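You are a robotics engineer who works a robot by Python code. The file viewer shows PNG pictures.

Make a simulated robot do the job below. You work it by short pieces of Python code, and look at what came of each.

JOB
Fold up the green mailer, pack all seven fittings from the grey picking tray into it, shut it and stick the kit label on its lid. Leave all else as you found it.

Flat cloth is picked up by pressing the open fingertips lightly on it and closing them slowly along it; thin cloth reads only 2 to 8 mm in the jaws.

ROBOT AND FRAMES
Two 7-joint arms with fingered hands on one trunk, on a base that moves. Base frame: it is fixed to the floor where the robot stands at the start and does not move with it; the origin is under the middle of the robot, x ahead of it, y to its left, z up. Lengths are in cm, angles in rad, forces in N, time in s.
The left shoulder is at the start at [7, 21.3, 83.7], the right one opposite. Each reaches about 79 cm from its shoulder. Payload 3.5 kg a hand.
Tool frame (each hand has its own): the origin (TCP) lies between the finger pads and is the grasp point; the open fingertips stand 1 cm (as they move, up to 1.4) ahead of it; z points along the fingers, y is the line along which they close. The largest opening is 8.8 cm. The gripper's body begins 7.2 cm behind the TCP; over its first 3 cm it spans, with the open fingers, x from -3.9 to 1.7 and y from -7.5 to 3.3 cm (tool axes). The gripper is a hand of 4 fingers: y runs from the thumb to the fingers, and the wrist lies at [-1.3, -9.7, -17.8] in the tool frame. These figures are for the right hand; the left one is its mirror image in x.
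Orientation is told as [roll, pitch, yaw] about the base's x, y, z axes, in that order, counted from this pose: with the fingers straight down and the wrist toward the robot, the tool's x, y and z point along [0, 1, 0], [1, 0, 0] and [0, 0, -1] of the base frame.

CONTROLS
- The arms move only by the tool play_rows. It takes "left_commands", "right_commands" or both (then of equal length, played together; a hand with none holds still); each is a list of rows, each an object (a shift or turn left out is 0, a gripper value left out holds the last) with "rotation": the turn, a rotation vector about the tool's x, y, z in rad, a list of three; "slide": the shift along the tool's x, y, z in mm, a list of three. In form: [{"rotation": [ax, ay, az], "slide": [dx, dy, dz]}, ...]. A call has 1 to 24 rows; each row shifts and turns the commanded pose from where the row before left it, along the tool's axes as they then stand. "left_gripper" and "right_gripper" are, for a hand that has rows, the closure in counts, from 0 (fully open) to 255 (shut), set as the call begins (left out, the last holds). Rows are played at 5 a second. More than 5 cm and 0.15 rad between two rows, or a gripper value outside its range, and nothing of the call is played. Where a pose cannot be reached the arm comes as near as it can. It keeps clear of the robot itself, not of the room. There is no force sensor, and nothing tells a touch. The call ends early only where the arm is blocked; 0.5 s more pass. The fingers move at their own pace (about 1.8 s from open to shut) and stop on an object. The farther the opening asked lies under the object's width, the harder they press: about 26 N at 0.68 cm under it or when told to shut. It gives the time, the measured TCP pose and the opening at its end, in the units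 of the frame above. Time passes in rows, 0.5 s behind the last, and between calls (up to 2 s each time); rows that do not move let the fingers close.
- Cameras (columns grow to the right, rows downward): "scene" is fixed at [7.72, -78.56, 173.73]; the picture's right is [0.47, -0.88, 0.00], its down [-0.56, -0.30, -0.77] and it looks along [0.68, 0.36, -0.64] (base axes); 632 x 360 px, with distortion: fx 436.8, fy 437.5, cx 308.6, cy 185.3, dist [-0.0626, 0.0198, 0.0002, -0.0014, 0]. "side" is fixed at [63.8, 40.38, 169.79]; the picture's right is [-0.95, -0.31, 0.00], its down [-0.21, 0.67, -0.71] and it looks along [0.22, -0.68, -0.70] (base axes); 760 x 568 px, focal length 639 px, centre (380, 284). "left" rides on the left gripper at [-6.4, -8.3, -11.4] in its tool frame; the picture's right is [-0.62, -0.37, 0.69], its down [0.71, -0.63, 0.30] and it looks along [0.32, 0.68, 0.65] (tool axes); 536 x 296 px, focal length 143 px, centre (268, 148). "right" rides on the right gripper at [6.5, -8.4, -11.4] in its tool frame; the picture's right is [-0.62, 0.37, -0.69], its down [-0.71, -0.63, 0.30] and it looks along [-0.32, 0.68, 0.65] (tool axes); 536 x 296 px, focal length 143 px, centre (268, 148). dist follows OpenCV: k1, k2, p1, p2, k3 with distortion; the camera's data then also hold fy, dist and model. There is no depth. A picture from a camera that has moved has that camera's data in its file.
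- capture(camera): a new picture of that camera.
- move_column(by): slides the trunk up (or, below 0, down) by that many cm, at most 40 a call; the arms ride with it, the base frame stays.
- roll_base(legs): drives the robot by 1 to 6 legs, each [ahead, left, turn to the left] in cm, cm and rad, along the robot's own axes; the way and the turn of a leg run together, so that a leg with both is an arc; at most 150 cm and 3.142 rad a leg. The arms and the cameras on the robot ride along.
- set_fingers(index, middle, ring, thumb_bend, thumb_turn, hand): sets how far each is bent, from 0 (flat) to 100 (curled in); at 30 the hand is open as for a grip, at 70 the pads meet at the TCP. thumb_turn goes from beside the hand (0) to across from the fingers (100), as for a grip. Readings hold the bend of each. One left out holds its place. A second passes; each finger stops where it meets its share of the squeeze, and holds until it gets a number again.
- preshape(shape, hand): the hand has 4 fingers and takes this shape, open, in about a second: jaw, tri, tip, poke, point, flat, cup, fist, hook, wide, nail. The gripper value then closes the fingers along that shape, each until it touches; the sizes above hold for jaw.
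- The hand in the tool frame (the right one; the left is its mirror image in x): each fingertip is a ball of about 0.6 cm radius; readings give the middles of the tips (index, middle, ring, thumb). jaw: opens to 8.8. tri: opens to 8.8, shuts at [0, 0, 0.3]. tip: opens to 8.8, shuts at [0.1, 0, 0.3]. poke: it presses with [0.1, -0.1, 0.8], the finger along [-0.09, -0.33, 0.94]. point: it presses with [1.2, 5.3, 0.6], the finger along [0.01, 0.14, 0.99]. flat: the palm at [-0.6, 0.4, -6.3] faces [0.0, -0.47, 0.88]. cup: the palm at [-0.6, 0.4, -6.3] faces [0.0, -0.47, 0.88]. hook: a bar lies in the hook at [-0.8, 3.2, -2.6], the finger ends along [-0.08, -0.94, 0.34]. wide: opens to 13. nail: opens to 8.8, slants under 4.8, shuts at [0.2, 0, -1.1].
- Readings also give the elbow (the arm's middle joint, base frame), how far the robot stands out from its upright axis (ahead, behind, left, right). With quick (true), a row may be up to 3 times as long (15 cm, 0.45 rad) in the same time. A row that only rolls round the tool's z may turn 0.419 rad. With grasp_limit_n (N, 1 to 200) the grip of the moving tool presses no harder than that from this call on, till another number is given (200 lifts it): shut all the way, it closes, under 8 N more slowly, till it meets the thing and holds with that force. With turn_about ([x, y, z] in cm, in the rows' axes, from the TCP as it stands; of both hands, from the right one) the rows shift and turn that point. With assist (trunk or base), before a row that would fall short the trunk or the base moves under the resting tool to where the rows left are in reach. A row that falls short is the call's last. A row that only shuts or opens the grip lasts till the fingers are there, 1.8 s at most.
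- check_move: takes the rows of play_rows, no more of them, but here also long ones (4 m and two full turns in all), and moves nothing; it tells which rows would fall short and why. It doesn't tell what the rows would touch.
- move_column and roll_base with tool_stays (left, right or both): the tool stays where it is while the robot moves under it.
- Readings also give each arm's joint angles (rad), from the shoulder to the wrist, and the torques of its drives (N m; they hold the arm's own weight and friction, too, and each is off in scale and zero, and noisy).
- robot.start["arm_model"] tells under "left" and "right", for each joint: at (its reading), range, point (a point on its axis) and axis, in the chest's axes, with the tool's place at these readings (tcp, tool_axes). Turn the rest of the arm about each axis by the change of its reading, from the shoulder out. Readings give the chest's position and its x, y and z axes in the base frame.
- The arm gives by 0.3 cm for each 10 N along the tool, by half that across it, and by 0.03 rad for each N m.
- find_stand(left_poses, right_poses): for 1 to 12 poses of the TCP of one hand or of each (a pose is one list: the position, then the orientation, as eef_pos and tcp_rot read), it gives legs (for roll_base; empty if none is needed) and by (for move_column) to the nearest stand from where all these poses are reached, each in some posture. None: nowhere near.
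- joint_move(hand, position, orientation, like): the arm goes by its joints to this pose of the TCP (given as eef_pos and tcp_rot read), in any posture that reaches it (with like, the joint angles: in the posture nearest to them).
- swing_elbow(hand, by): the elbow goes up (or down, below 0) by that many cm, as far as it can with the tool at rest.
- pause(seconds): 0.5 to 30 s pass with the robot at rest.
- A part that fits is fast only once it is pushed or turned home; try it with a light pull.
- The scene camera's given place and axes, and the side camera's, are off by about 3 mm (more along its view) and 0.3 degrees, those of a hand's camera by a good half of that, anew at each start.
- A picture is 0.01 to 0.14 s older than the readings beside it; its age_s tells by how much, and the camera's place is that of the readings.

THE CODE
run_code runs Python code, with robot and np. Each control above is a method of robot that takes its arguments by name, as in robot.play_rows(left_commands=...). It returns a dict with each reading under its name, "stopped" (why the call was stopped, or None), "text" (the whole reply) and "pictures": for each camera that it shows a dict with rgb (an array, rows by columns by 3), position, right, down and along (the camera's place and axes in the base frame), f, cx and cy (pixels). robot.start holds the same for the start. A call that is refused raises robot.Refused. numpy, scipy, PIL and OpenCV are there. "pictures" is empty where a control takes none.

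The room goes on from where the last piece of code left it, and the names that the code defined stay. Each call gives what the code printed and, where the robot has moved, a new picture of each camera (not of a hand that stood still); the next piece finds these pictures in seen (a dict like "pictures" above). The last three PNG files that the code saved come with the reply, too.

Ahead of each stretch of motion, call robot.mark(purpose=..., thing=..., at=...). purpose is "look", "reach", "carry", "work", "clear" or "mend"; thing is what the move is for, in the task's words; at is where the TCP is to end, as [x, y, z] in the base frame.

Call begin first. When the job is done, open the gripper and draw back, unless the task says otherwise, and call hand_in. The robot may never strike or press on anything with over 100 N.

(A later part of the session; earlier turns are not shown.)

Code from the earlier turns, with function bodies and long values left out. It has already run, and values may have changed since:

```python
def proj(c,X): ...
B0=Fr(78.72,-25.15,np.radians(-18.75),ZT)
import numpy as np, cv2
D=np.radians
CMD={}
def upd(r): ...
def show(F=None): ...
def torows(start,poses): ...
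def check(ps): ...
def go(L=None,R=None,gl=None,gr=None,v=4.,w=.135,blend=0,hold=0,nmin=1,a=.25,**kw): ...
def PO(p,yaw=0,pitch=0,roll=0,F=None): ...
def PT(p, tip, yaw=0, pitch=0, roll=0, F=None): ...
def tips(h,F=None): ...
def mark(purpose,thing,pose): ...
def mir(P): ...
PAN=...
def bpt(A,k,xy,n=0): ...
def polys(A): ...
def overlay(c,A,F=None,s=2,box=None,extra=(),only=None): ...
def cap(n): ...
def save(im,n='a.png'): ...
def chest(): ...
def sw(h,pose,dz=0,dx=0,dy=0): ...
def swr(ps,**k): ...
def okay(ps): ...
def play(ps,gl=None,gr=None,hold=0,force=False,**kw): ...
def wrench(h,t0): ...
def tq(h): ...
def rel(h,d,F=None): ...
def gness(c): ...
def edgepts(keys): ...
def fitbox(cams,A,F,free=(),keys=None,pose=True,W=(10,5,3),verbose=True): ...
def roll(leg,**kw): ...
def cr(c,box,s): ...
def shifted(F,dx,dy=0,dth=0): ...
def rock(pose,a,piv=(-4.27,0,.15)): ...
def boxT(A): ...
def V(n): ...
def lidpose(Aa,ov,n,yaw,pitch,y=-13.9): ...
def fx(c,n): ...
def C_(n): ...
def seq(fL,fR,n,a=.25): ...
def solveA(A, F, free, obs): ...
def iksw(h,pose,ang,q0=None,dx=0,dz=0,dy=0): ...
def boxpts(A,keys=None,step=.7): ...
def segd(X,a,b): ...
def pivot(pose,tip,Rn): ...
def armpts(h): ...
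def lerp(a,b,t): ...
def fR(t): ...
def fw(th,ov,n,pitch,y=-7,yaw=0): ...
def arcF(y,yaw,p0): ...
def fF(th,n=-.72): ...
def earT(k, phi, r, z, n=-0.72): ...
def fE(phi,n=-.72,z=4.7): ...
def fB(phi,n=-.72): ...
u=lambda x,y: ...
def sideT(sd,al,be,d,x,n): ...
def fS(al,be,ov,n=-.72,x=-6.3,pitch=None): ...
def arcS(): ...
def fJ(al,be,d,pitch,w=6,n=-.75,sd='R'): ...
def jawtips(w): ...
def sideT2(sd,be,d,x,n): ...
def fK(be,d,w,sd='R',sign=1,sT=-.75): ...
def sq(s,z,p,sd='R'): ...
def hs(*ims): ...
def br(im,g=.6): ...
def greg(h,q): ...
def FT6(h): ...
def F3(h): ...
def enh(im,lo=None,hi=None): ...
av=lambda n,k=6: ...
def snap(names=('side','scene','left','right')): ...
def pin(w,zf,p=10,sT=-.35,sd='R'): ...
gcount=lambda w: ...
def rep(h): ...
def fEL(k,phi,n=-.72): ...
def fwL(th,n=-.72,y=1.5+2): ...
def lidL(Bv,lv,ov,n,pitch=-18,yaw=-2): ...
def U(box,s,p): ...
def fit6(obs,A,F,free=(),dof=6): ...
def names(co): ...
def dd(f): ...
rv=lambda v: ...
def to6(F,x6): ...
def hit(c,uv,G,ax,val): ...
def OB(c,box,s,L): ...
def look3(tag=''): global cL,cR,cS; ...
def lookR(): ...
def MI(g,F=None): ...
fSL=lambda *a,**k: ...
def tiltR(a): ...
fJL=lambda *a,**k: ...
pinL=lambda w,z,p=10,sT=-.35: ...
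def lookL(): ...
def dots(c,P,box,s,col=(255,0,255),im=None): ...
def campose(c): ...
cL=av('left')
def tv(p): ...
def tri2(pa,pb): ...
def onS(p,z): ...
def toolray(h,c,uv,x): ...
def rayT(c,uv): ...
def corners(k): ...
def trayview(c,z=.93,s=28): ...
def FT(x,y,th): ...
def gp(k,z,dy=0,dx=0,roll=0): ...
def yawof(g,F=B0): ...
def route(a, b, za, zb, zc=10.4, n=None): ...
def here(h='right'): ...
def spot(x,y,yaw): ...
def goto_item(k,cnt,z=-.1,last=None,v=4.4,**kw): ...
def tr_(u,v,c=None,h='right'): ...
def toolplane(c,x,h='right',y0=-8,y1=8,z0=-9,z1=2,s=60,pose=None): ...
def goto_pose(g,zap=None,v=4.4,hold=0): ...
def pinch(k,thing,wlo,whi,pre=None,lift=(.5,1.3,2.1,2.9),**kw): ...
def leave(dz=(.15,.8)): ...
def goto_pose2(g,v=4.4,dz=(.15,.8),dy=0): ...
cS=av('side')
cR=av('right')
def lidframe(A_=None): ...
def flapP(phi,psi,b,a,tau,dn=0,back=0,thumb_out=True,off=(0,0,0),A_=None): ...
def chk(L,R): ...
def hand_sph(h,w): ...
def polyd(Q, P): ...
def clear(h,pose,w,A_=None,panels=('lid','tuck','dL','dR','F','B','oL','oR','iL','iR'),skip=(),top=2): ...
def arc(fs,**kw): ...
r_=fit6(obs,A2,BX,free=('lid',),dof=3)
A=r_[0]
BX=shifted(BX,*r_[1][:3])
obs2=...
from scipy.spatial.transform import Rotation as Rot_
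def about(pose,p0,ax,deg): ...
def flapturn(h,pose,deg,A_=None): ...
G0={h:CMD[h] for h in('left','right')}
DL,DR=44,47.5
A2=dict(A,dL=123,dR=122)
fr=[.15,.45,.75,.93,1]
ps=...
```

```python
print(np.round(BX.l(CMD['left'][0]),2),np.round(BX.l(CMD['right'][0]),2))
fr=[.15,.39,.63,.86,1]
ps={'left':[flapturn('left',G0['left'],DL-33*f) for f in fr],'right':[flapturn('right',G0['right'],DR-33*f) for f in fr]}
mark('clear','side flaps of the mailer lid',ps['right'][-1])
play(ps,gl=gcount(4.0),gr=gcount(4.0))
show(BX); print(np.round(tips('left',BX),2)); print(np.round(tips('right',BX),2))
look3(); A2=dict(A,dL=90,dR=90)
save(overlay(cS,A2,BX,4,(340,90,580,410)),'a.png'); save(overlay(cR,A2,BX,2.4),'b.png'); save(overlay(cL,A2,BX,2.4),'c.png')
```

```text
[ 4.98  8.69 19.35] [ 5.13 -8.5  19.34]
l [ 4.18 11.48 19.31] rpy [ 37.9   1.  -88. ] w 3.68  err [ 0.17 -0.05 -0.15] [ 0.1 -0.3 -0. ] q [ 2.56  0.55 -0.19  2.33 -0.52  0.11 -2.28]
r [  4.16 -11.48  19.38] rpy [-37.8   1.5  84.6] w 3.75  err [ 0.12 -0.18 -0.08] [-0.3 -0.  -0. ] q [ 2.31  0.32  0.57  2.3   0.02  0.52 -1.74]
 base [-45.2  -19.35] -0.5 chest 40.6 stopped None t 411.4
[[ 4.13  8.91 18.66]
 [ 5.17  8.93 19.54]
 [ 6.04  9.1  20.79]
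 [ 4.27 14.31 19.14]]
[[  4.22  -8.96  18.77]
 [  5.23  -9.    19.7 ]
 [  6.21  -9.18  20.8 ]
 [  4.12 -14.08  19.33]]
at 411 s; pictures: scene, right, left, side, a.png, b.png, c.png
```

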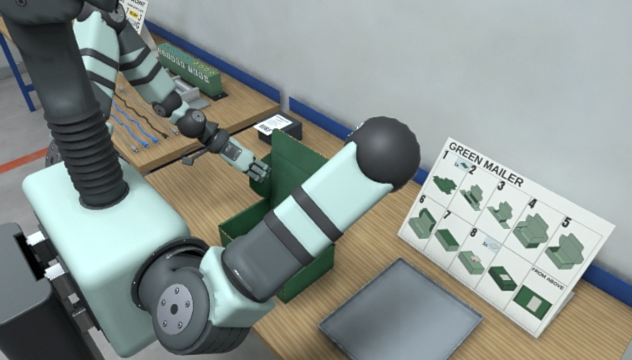

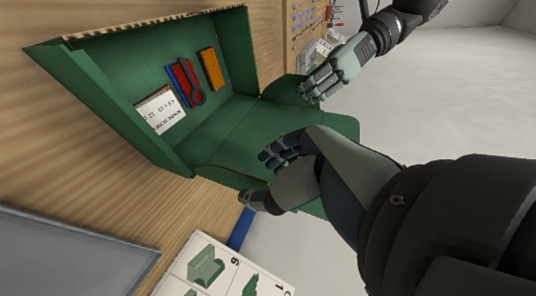

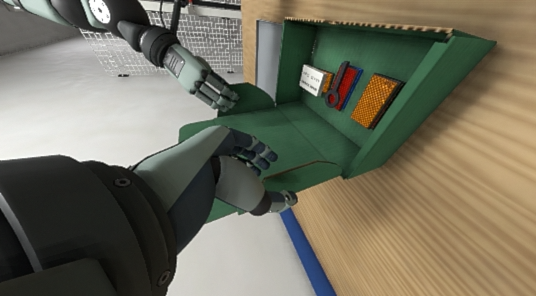

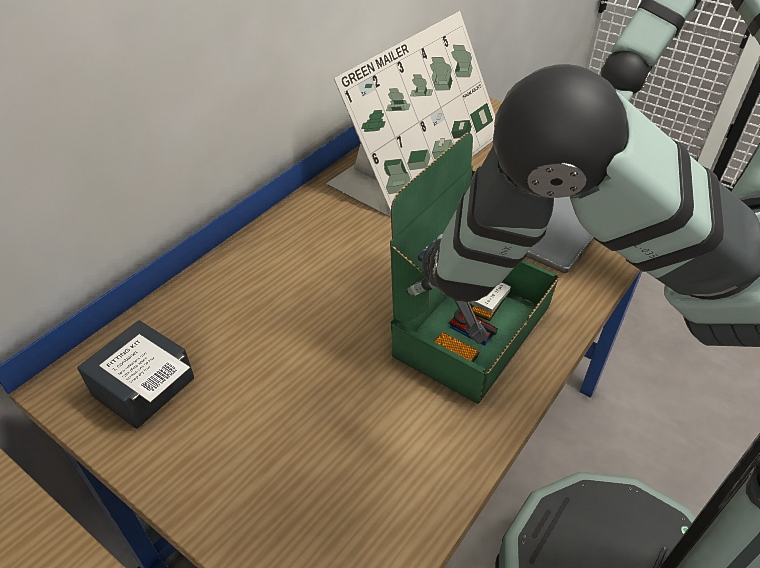

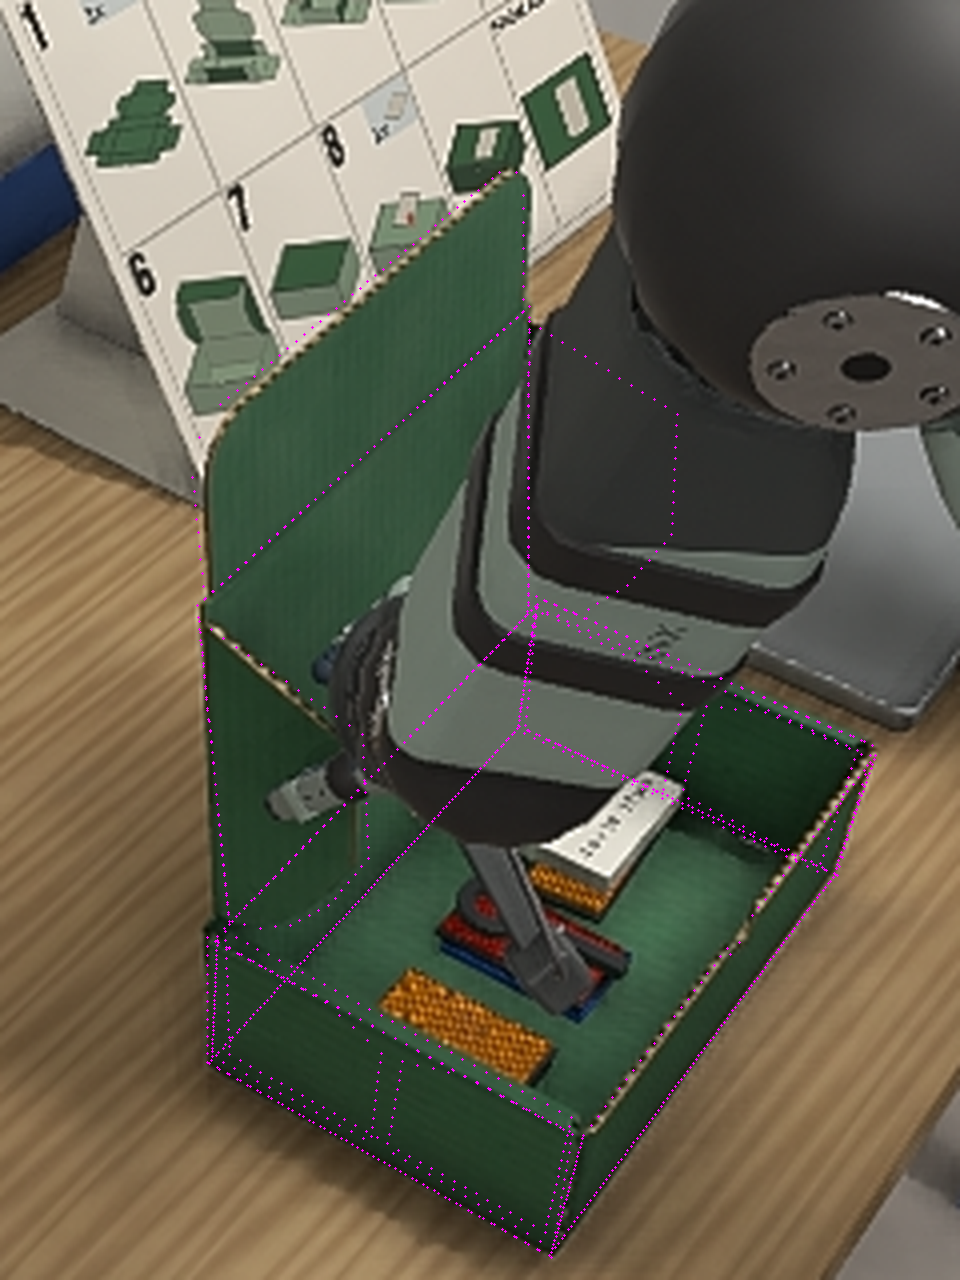

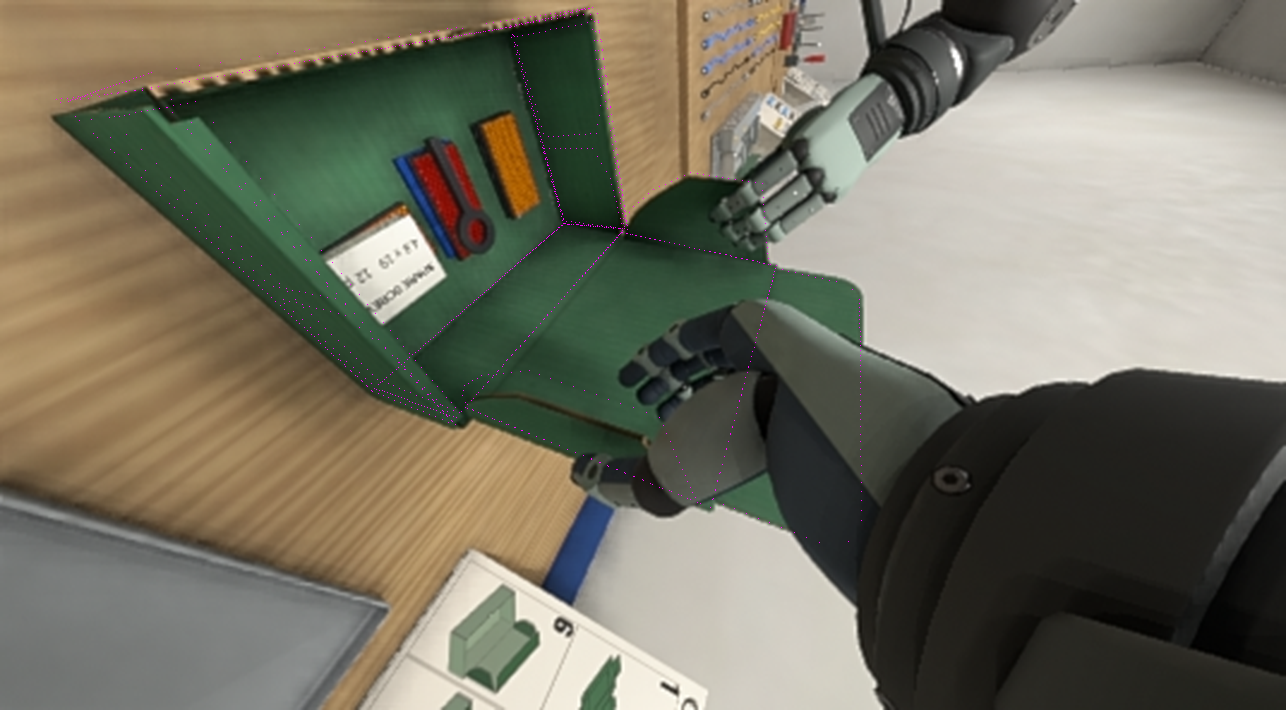

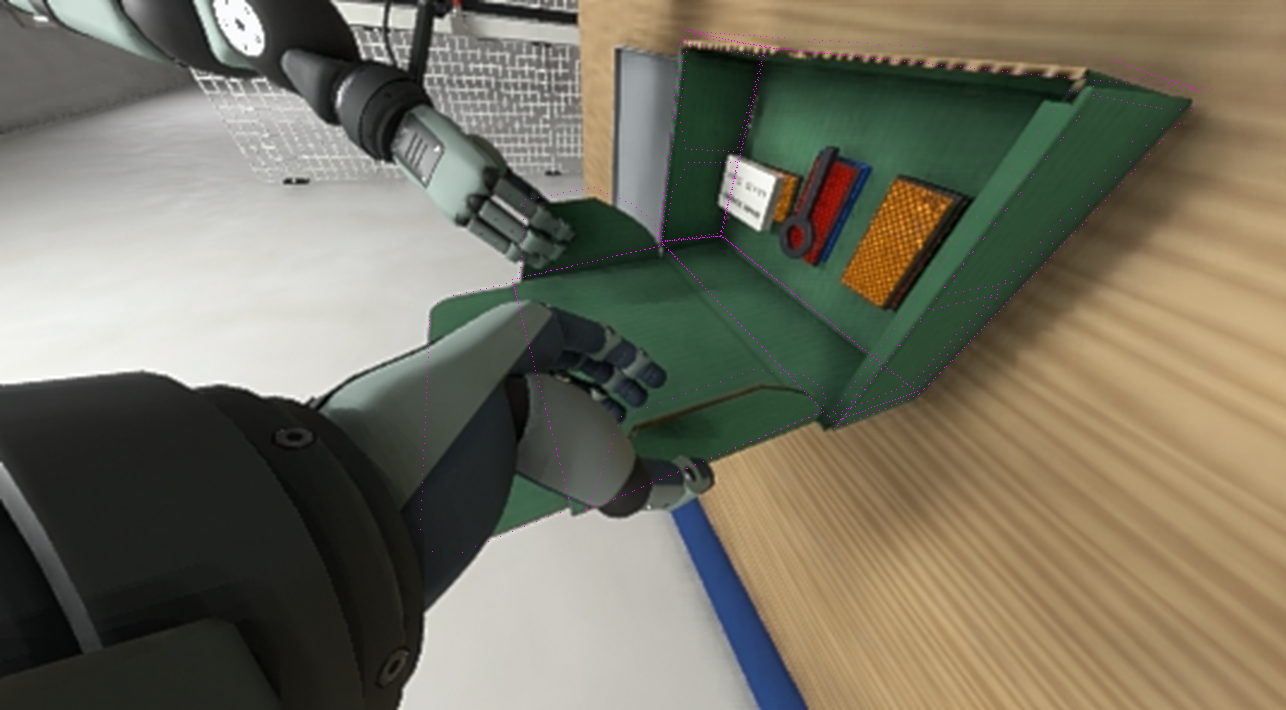

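```python
obs=OB(cS,(340,90),4,[('base',(-8.2,12.78),(553,1252)),('base',(8.2,12.78),(210,1062)),('lid',(32,11.75),(203,606)),('lid',(32,-11.3),(528,312)),('dL',(22.9,18.68),(353,868))])
obs+=OB(cR,(0,0),2.4,[('base',(-8.2,-12.78),(53,118)),('base',(8.2,-12.78),(372,393)),('lid',(32,-11.75),(712,510)),('dR',(22.9,-18.68),(517,395)),('dL',(22.9,18.68),(688,176))])
obs+=OB(cL,(0,0),2.4,[('base',(-8.2,12.78),(1192,101)),('base',(8.2,12.78),(921,394)),('lid',(32,11.75),(573,514)),('dL',(22.9,18.68),(762,386)),('dR',(22.9,-18.68),(597,198))])
r_=fit6(obs,A2,BX,free=('lid','dL','dR'),dof=3)
A3=r_[0]; B3=shifted(BX,*r_[1][:3])
save(br(overlay(cR,A3,B3,7,(170,130,320,230))),'b.png'); save(br(overlay(cL,A3,B3,7,(220,130,370,230))),'c.png')
save(br(overlay(cS,A3,B3,9,(380,220,460,340))),'a.png')
```

```text
dx,dy,dth,dz,ry,rx [ 0.25 -0.23  0.42] {'lid': np.float64(-7.0), 'dL': np.float64(82.1), 'dR': np.float64(83.1)}
res [-0.9 -0.8 -0.4 -0.8 -0.9 -0.8 -1.7 -1.   0.3  0.3  3.5 -0.5  0.5  0.9 -0.9  1.1 -0.4 -0.5  2.  -1.9  0.1 -2.  -2.  -0.3 -0.2 -0.4  0.7 -0.9 -2.2 -4.3]
at 411 s; pictures: b.png, c.png, a.png
```

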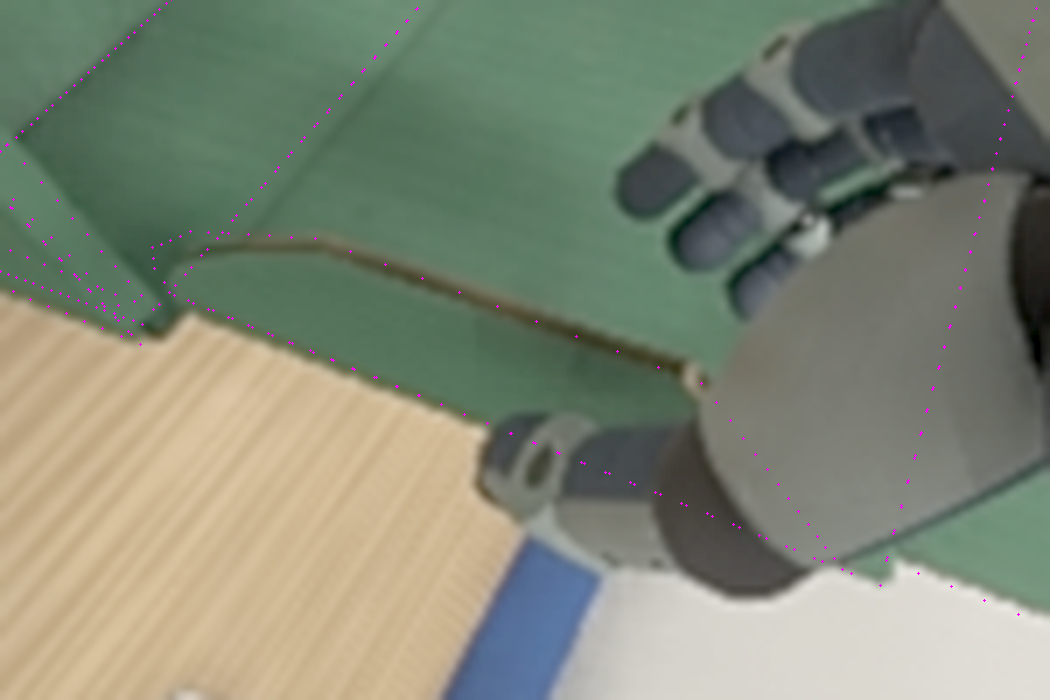

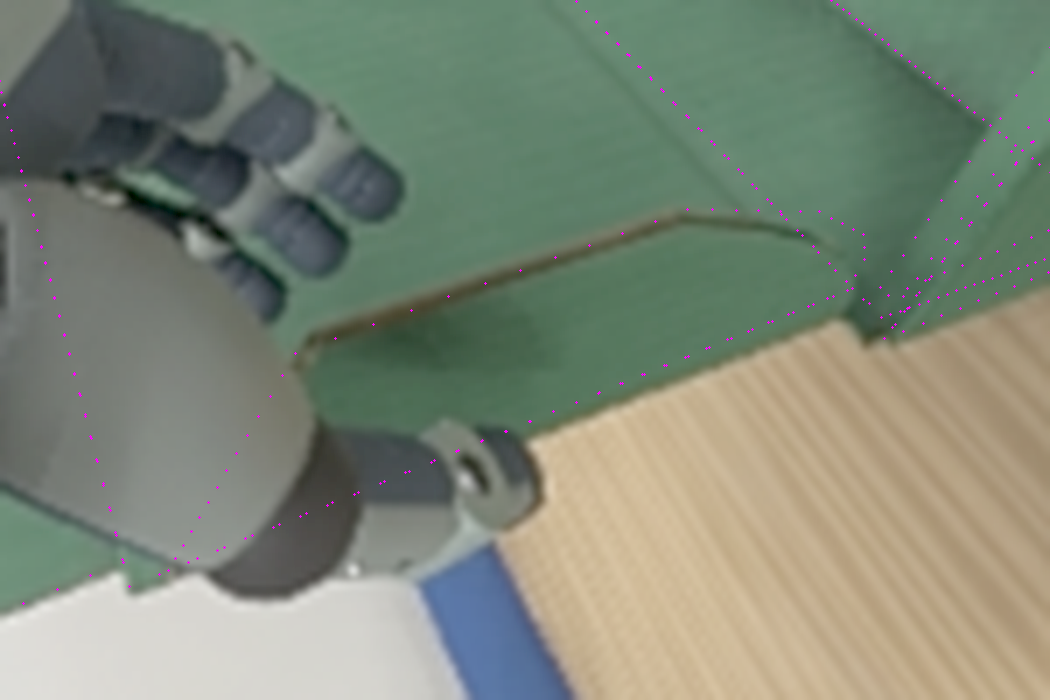

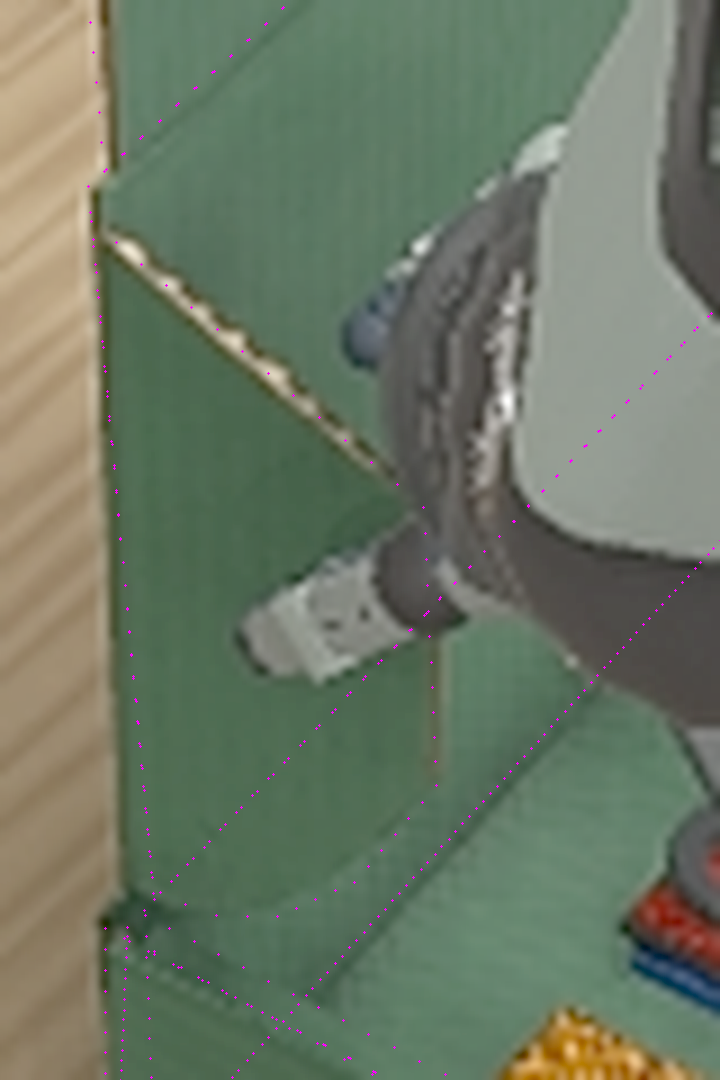

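```python
DL2,DR2=DL+8.5,DR+7.5
fr=[.08,.27,.46,.65,.83,.95,1]
ps={'left':[flapturn('left',G0['left'],DL-33+(DL2-DL+33)*f) for f in fr],'right':[flapturn('right',G0['right'],DR-33+(DR2-DR+33)*f) for f in fr]}
ok=okay(ps); print(ok)
for h in G0: print(clear(h,ps[h][-1],0,dict(A,dL=135,dR=135),skip=[('dL','*'),('dR','*')]))
if ok[0]:
    mark('work','side flaps of the mailer lid',ps['right'][-1])
    ps={h:[CMD[h]]+ps[h] for h in ps}
    play(ps,gl=255,gr=255,grasp_limit_n=20)
    show(BX); print(np.round(tips('left',BX),2)); print(np.round(tips('right',BX),2))
    look3(); A2=dict(A3,dL=135,dR=135)
    save(overlay(cS,A2,B3,4,(340,90,580,410)),'a.png'); save(overlay(cR,A2,B3,2.4),'b.png'); save(overlay(cL,A2,B3,2.4),'c.png')
```

```text
(True, 'every row is in reach')
[(1.3, 'lid', 'rP'), (1.3, 'lid', 'rT')]
[(1.1, 'lid', 'rP'), (1.1, 'tuck', 'rP')]
l [ 5.48  7.86 19.29] rpy [ 39.6   5.1 -46.7] w 0.0  err [ 0.01 -0.22 -0.01] [ 0.2 -0.1 -0. ] q [ 2.56 -0.18  0.24  2.4   0.23  0.68 -0.7 ]
r [ 5.71 -8.17 19.21] rpy [-39.5   5.2  44.3] w 0.04  err [ 0.13 -0.18 -0.08] [ 0.1 -0.   0.1] q [ 2.3  -0.27  0.91  2.01  1.    0.37 -0.41]
 base [-45.2  -19.35] -0.5 chest 40.6 stopped None t 415.5
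[[ 5.3   7.54 18.6 ]
 [ 6.34  8.2  19.61]
 [ 7.01  8.82 20.72]
 [ 5.06  8.44 19.13]]
[[ 5.51 -8.09 18.79]
 [ 6.48 -8.53 19.63]
 [ 7.27 -9.27 20.62]
 [ 5.1  -9.08 19.18]]
at 416 s; pictures: scene, right, left, side, a.png, b.png, c.png
```

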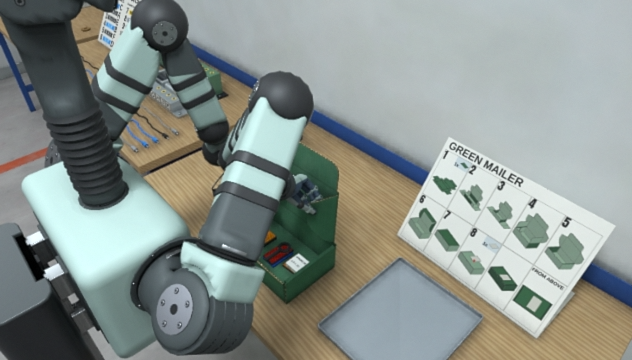

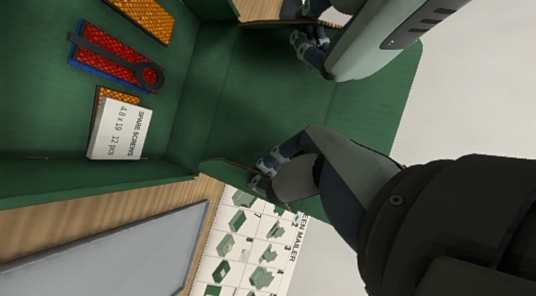

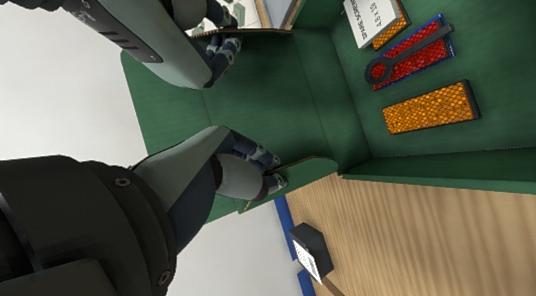

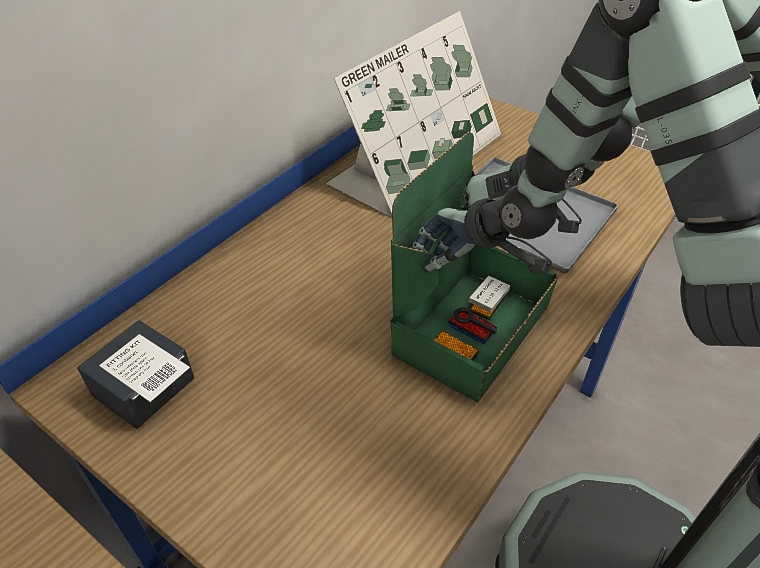

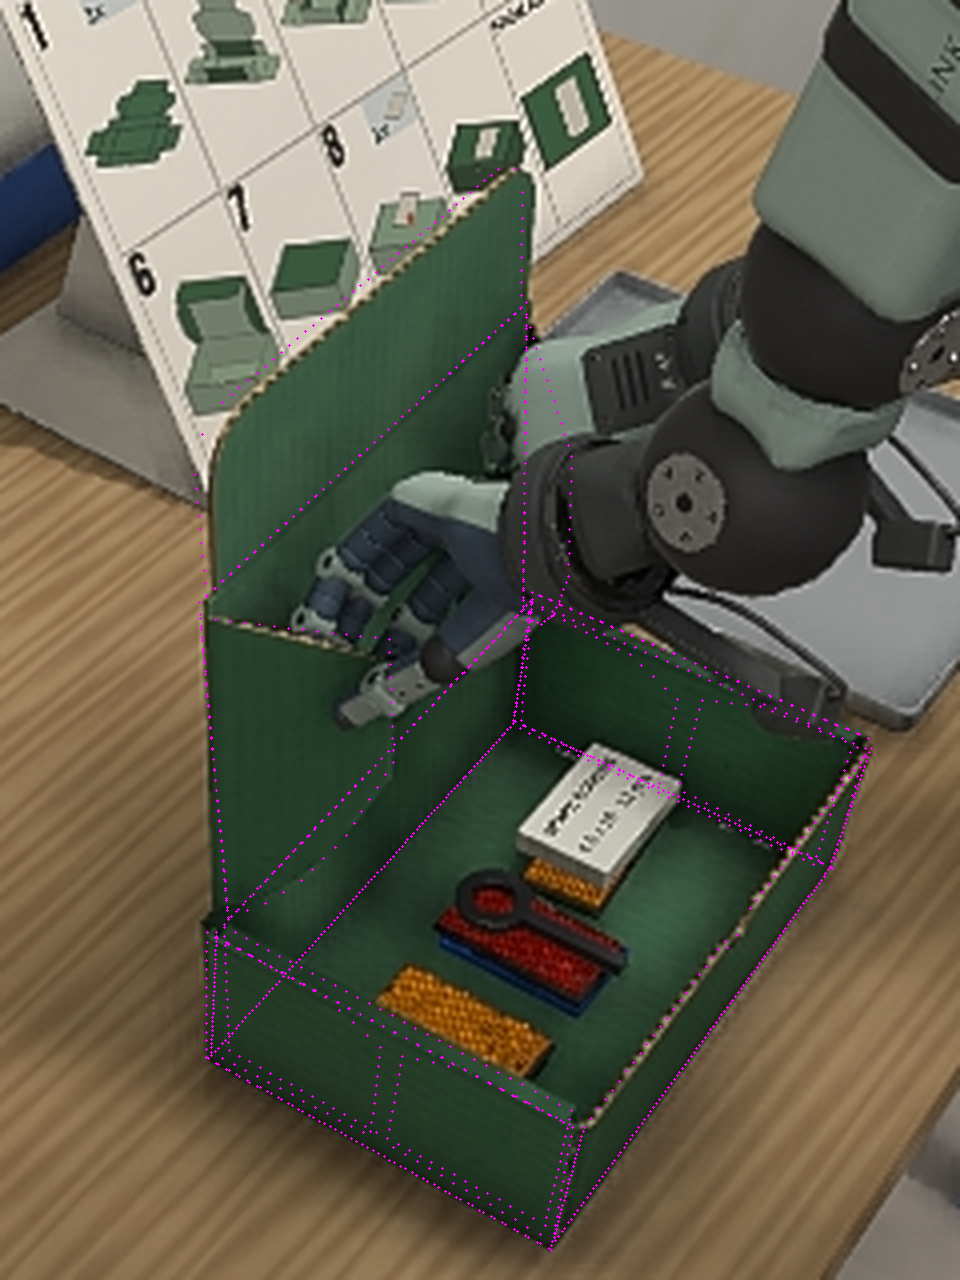

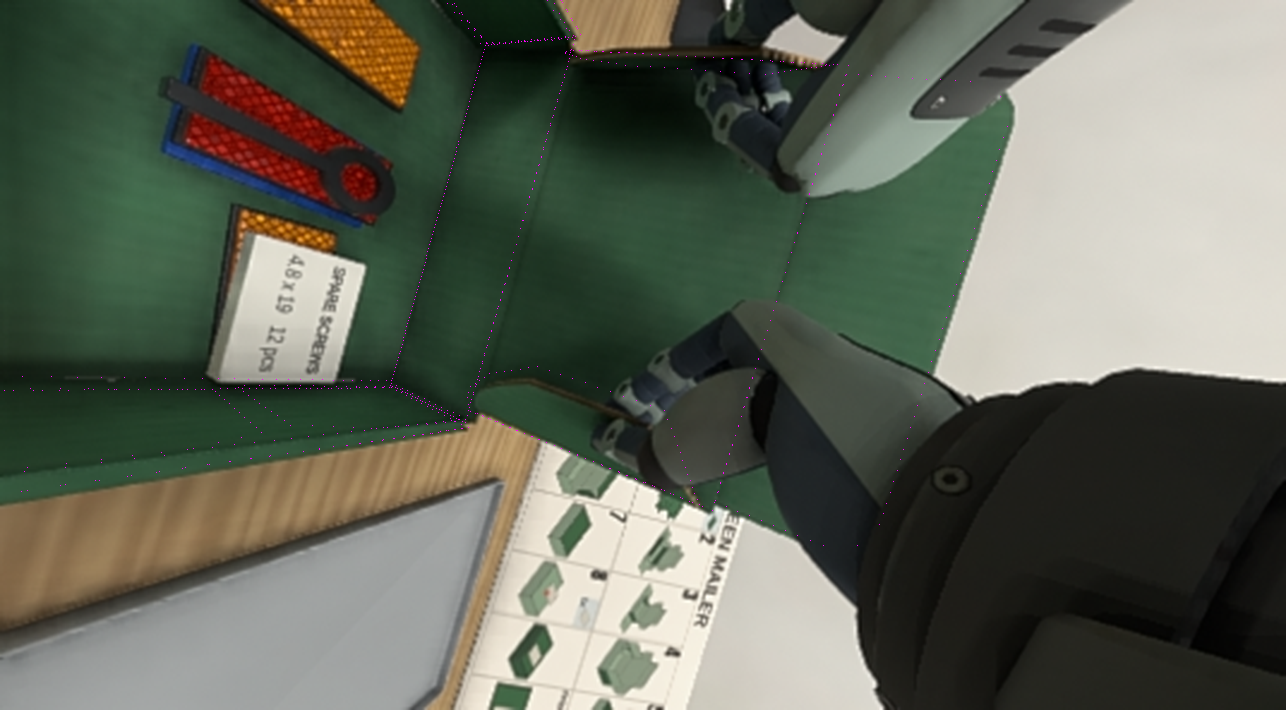

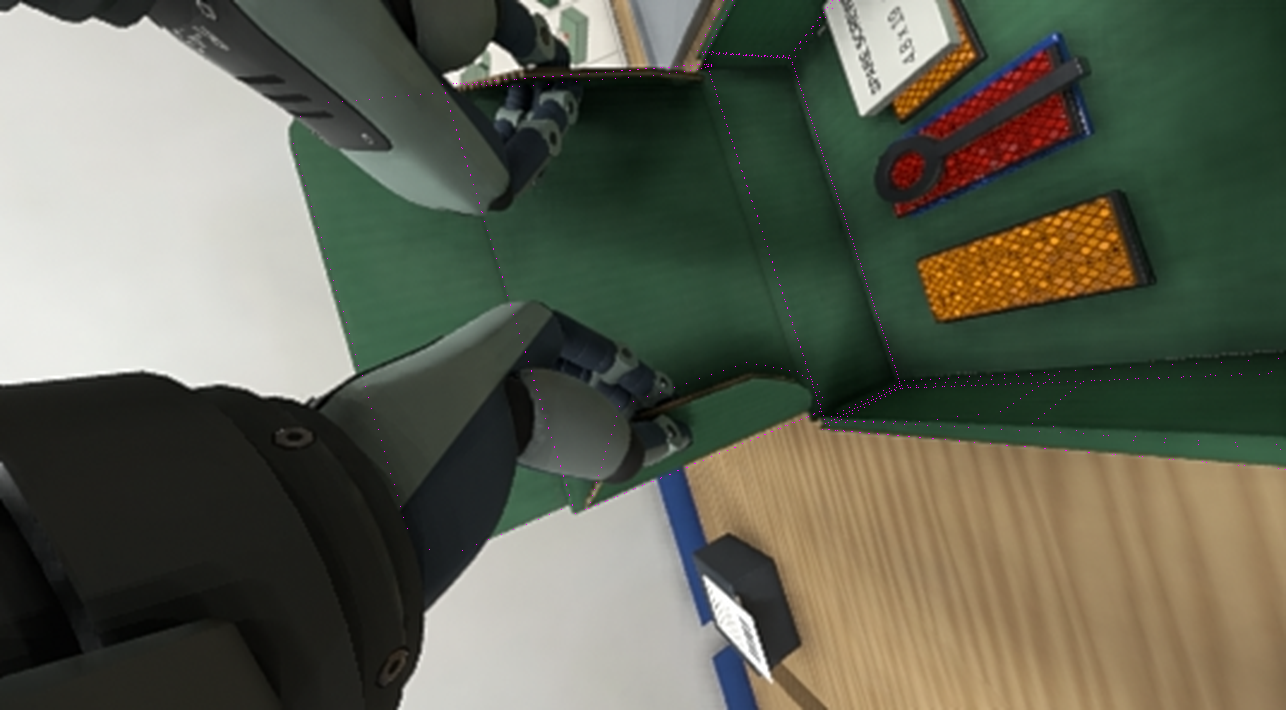

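```python
fr=[.19,.39,.59,.79,.94,1]
ps={'left':[flapturn('left',G0['left'],DL2-41*f) for f in fr],'right':[flapturn('right',G0['right'],DR2-41*f) for f in fr]}
mark('clear','side flaps of the mailer lid',ps['right'][-1])
play(ps,gl=gcount(3.0),gr=gcount(3.0))
show(BX)
look3(); A2=dict(A3,dL=90,dR=90)
save(overlay(cS,A2,B3,4,(340,90,580,410)),'a.png'); save(br(overlay(cR,A2,B3,2.4)),'b.png'); save(br(overlay(cL,A2,B3,2.4)),'c.png')
```

```text
l [ 3.93 11.41 19.51] rpy [ 37.7   0.7 -87.3] w 2.99  err [-0.09 -0.08  0.05] [-0.2 -0.   0.2] q [ 2.58  0.6  -0.15  2.33 -0.45  0.11 -2.28]
r [  4.12 -11.56  19.49] rpy [-37.8   1.1  85.1] w 3.16  err [ 0.09 -0.21  0.03] [ 0.  -0.1 -0.1] q [ 2.23  0.43  0.68  2.3   0.15  0.52 -1.8 ]
 base [-45.2  -19.35] -0.5 chest 40.5 stopped None t 417.3
at 417 s; pictures: scene, right, left, side, a.png, b.png, c.png
```

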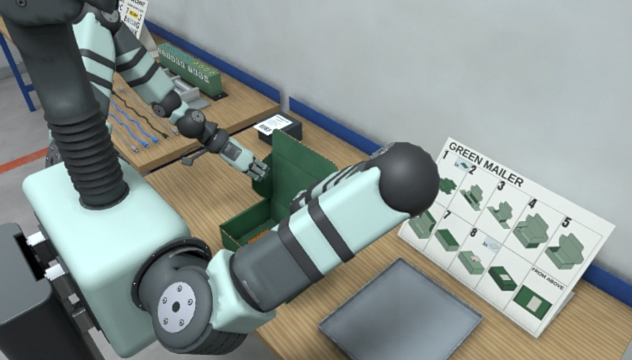

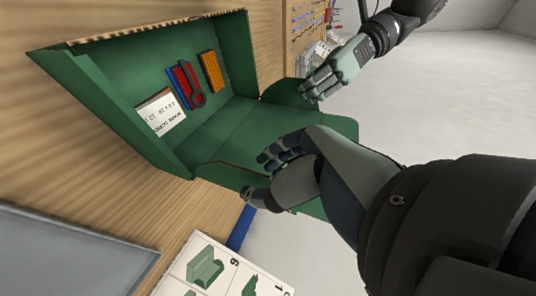

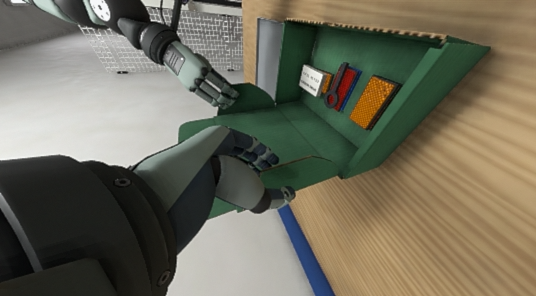

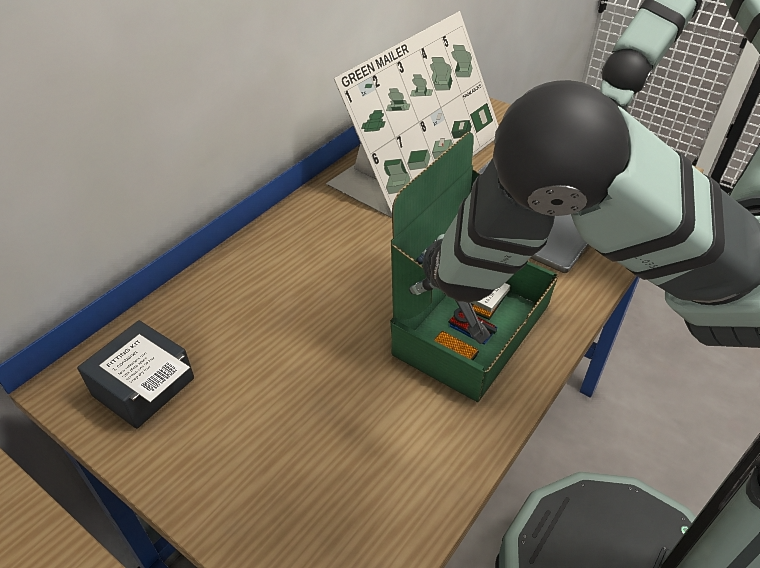

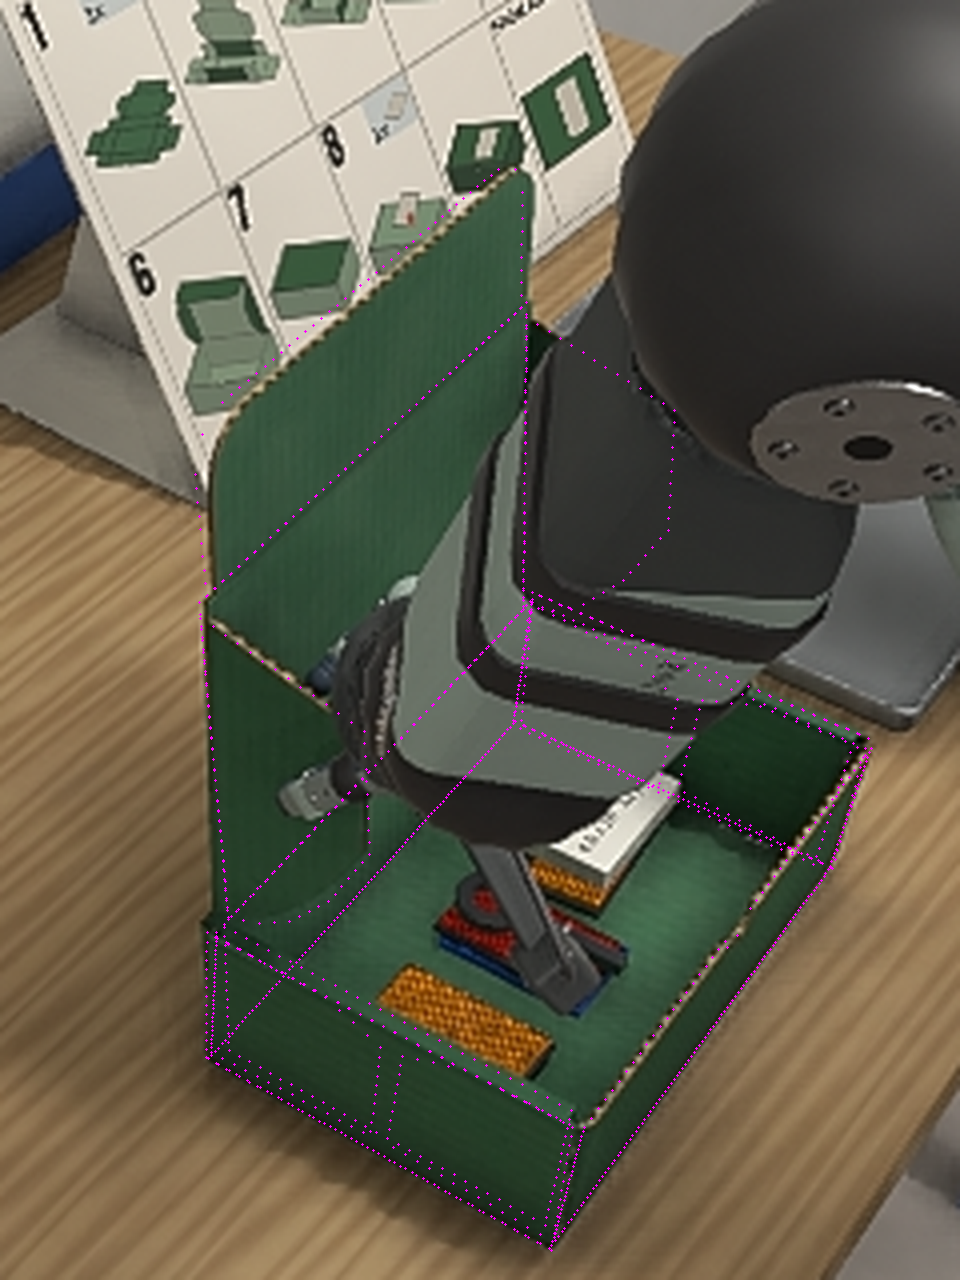

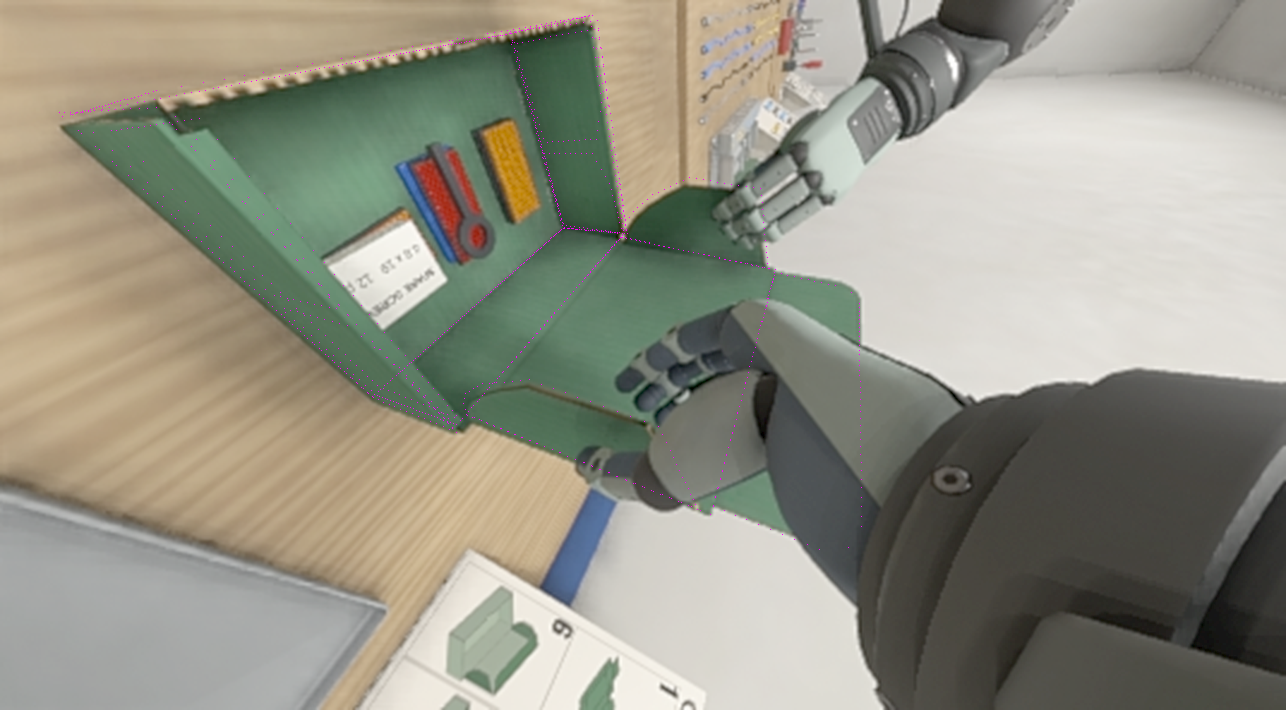

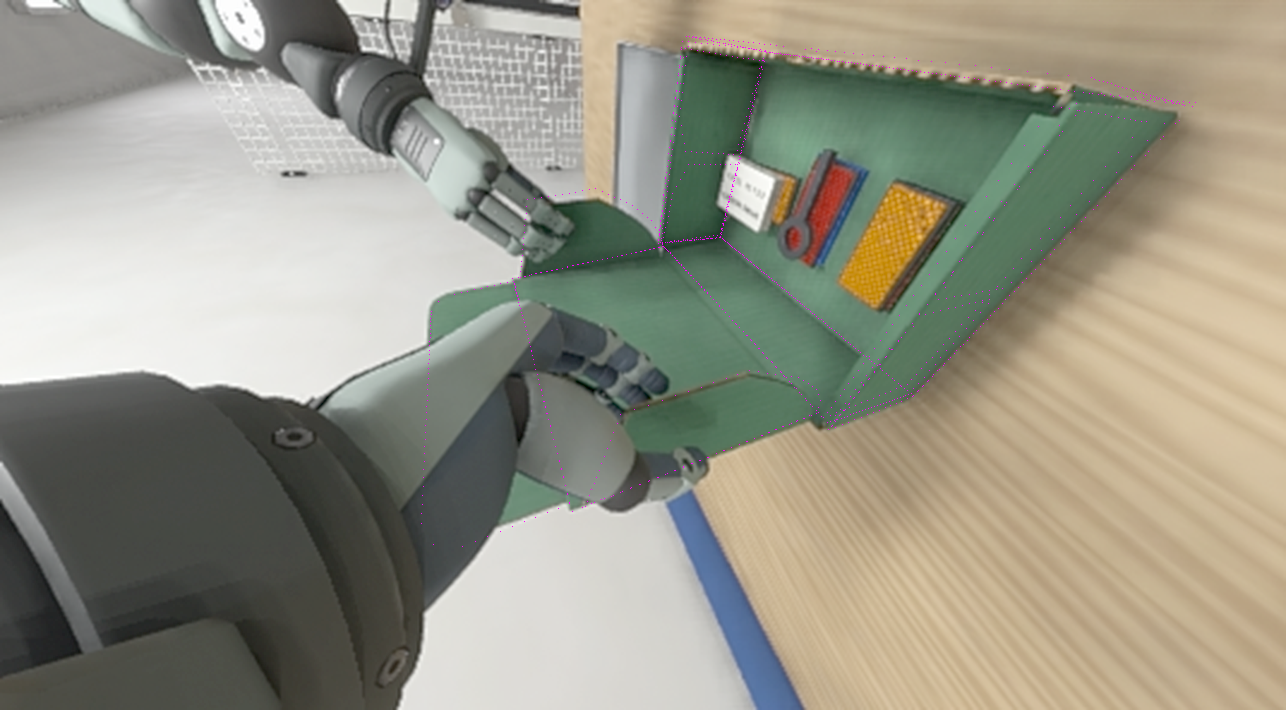

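```python
obs=OB(cS,(340,90),4,[('base',(-8.2,12.78),(551,1248)),('base',(8.2,12.78),(208,1056)),('lid',(32,11.75),(206,601)),('lid',(32,-11.3),(530,308)),('dL',(22.9,18.68),(364,850))])
obs+=OB(cR,(0,0),2.4,[('base',(-8.2,-12.78),(62,127)),('base',(8.2,-12.78),(378,404)),('lid',(32,-11.75),(711,514)),('dR',(22.9,-18.68),(527,386)),('dL',(22.9,18.68),(684,185))])
obs+=OB(cL,(0,0),2.4,[('base',(-8.2,12.78),(1177,114)),('base',(8.2,12.78),(912,396)),('lid',(32,11.75),(571,508)),('dL',(22.9,18.68),(751,374)),('dR',(22.9,-18.68),(597,199))])
r_=fit6(obs,A2,B3,free=('lid','dL','dR'),dof=3)
A=r_[0]; BX=shifted(B3,*r_[1][:3]); print(np.round(B0.l(BX.w([0,0,0])),2),np.degrees(BX.th-B0.th))
# side elevation of the lid hinge and front wall from both hand cameras
def elev(c,y,F=None,x0=-12,x1=14,z0=-1,z1=33,s=32,A_=None,panels=('F','B','lid','tuck')):
    F=F or BX; A_=A_ or A
    X,Z=np.meshgrid(np.arange(x0,x1,1/s),np.arange(z1,z0,-1/s))
    P=F.w([0,0,0])+np.stack([X,np.full_like(X,y),Z],-1).reshape(-1,3)@F.R.T
    uv=np.array(proj(c,P),np.float32).reshape(*X.shape,2); ok=((P-np.array(c['position']))@np.array(c['along'])>.3).reshape(X.shape)
    uv[~ok]=-5
    im=br(cv2.remap(c['rgb'],uv[...,0],uv[...,1],cv2.INTER_CUBIC)).copy()
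    for x in range(int(x0),int(x1)):
        for z in range(int(z0),int(z1)):
            if x%5==0 and z%5==0: cv2.circle(im,(int((x-x0)*s),int((z1-z)*s)),2,(255,255,0),-1)
    ends={'F':(-8.2,-16.0),'B':(8.2,16.05),'lid':(16.05,32),'tuck':(32,39.2)}
    for k_ in panels:
        xs=[p[0] for p in PAN[k_][3]]
        a_,b_=bpt(A_,k_,(min(xs),0)),bpt(A_,k_,(max(xs),0))
        for f in np.linspace(0,1,17):
            q=a_+f*(b_-a_); cv2.circle(im,(int(round((q[0]-x0)*s)),int(round((z1-q[2])*s))),1 if 0<f<1 else 3,(255,0,255),-1 if 0<f<1 else 1)
    return im
save(elev(cR,11.75),'a.png'); save(elev(cL,-11.75),'b.png')
print(PAN['F'])
```

```text
dx,dy,dth,dz,ry,rx [ 0.25 -0.2   0.14] {'lid': np.float64(-6.0), 'dL': np.float64(88.2), 'dR': np.float64(90.2)}
res [-0.9 -1.4 -0.3 -0.5 -0.8 -0.2 -1.7 -0.7  0.7  1.5  1.   0.2 -2.2 -1.1 -0.2  1.9 -0.3 -0.6  2.  -2.6  0.  -0.7 -1.1 -0.  -0.1  0.2  0.1 -0.8 -0.3 -3.7]
[ -4.24 -11.94   0.  ] 0.8766445446292135
('base', (-8.2, 0), (0, 1), [(-8.2, -12.58), (-16.03, -12.58), (-16.03, -1.1), (-15, -0.4), (-15, 0.4), (-16.03, 1.1), (-16.03, 12.58), (-8.2, 12.58)])
at 417 s; pictures: a.png, b.png
```

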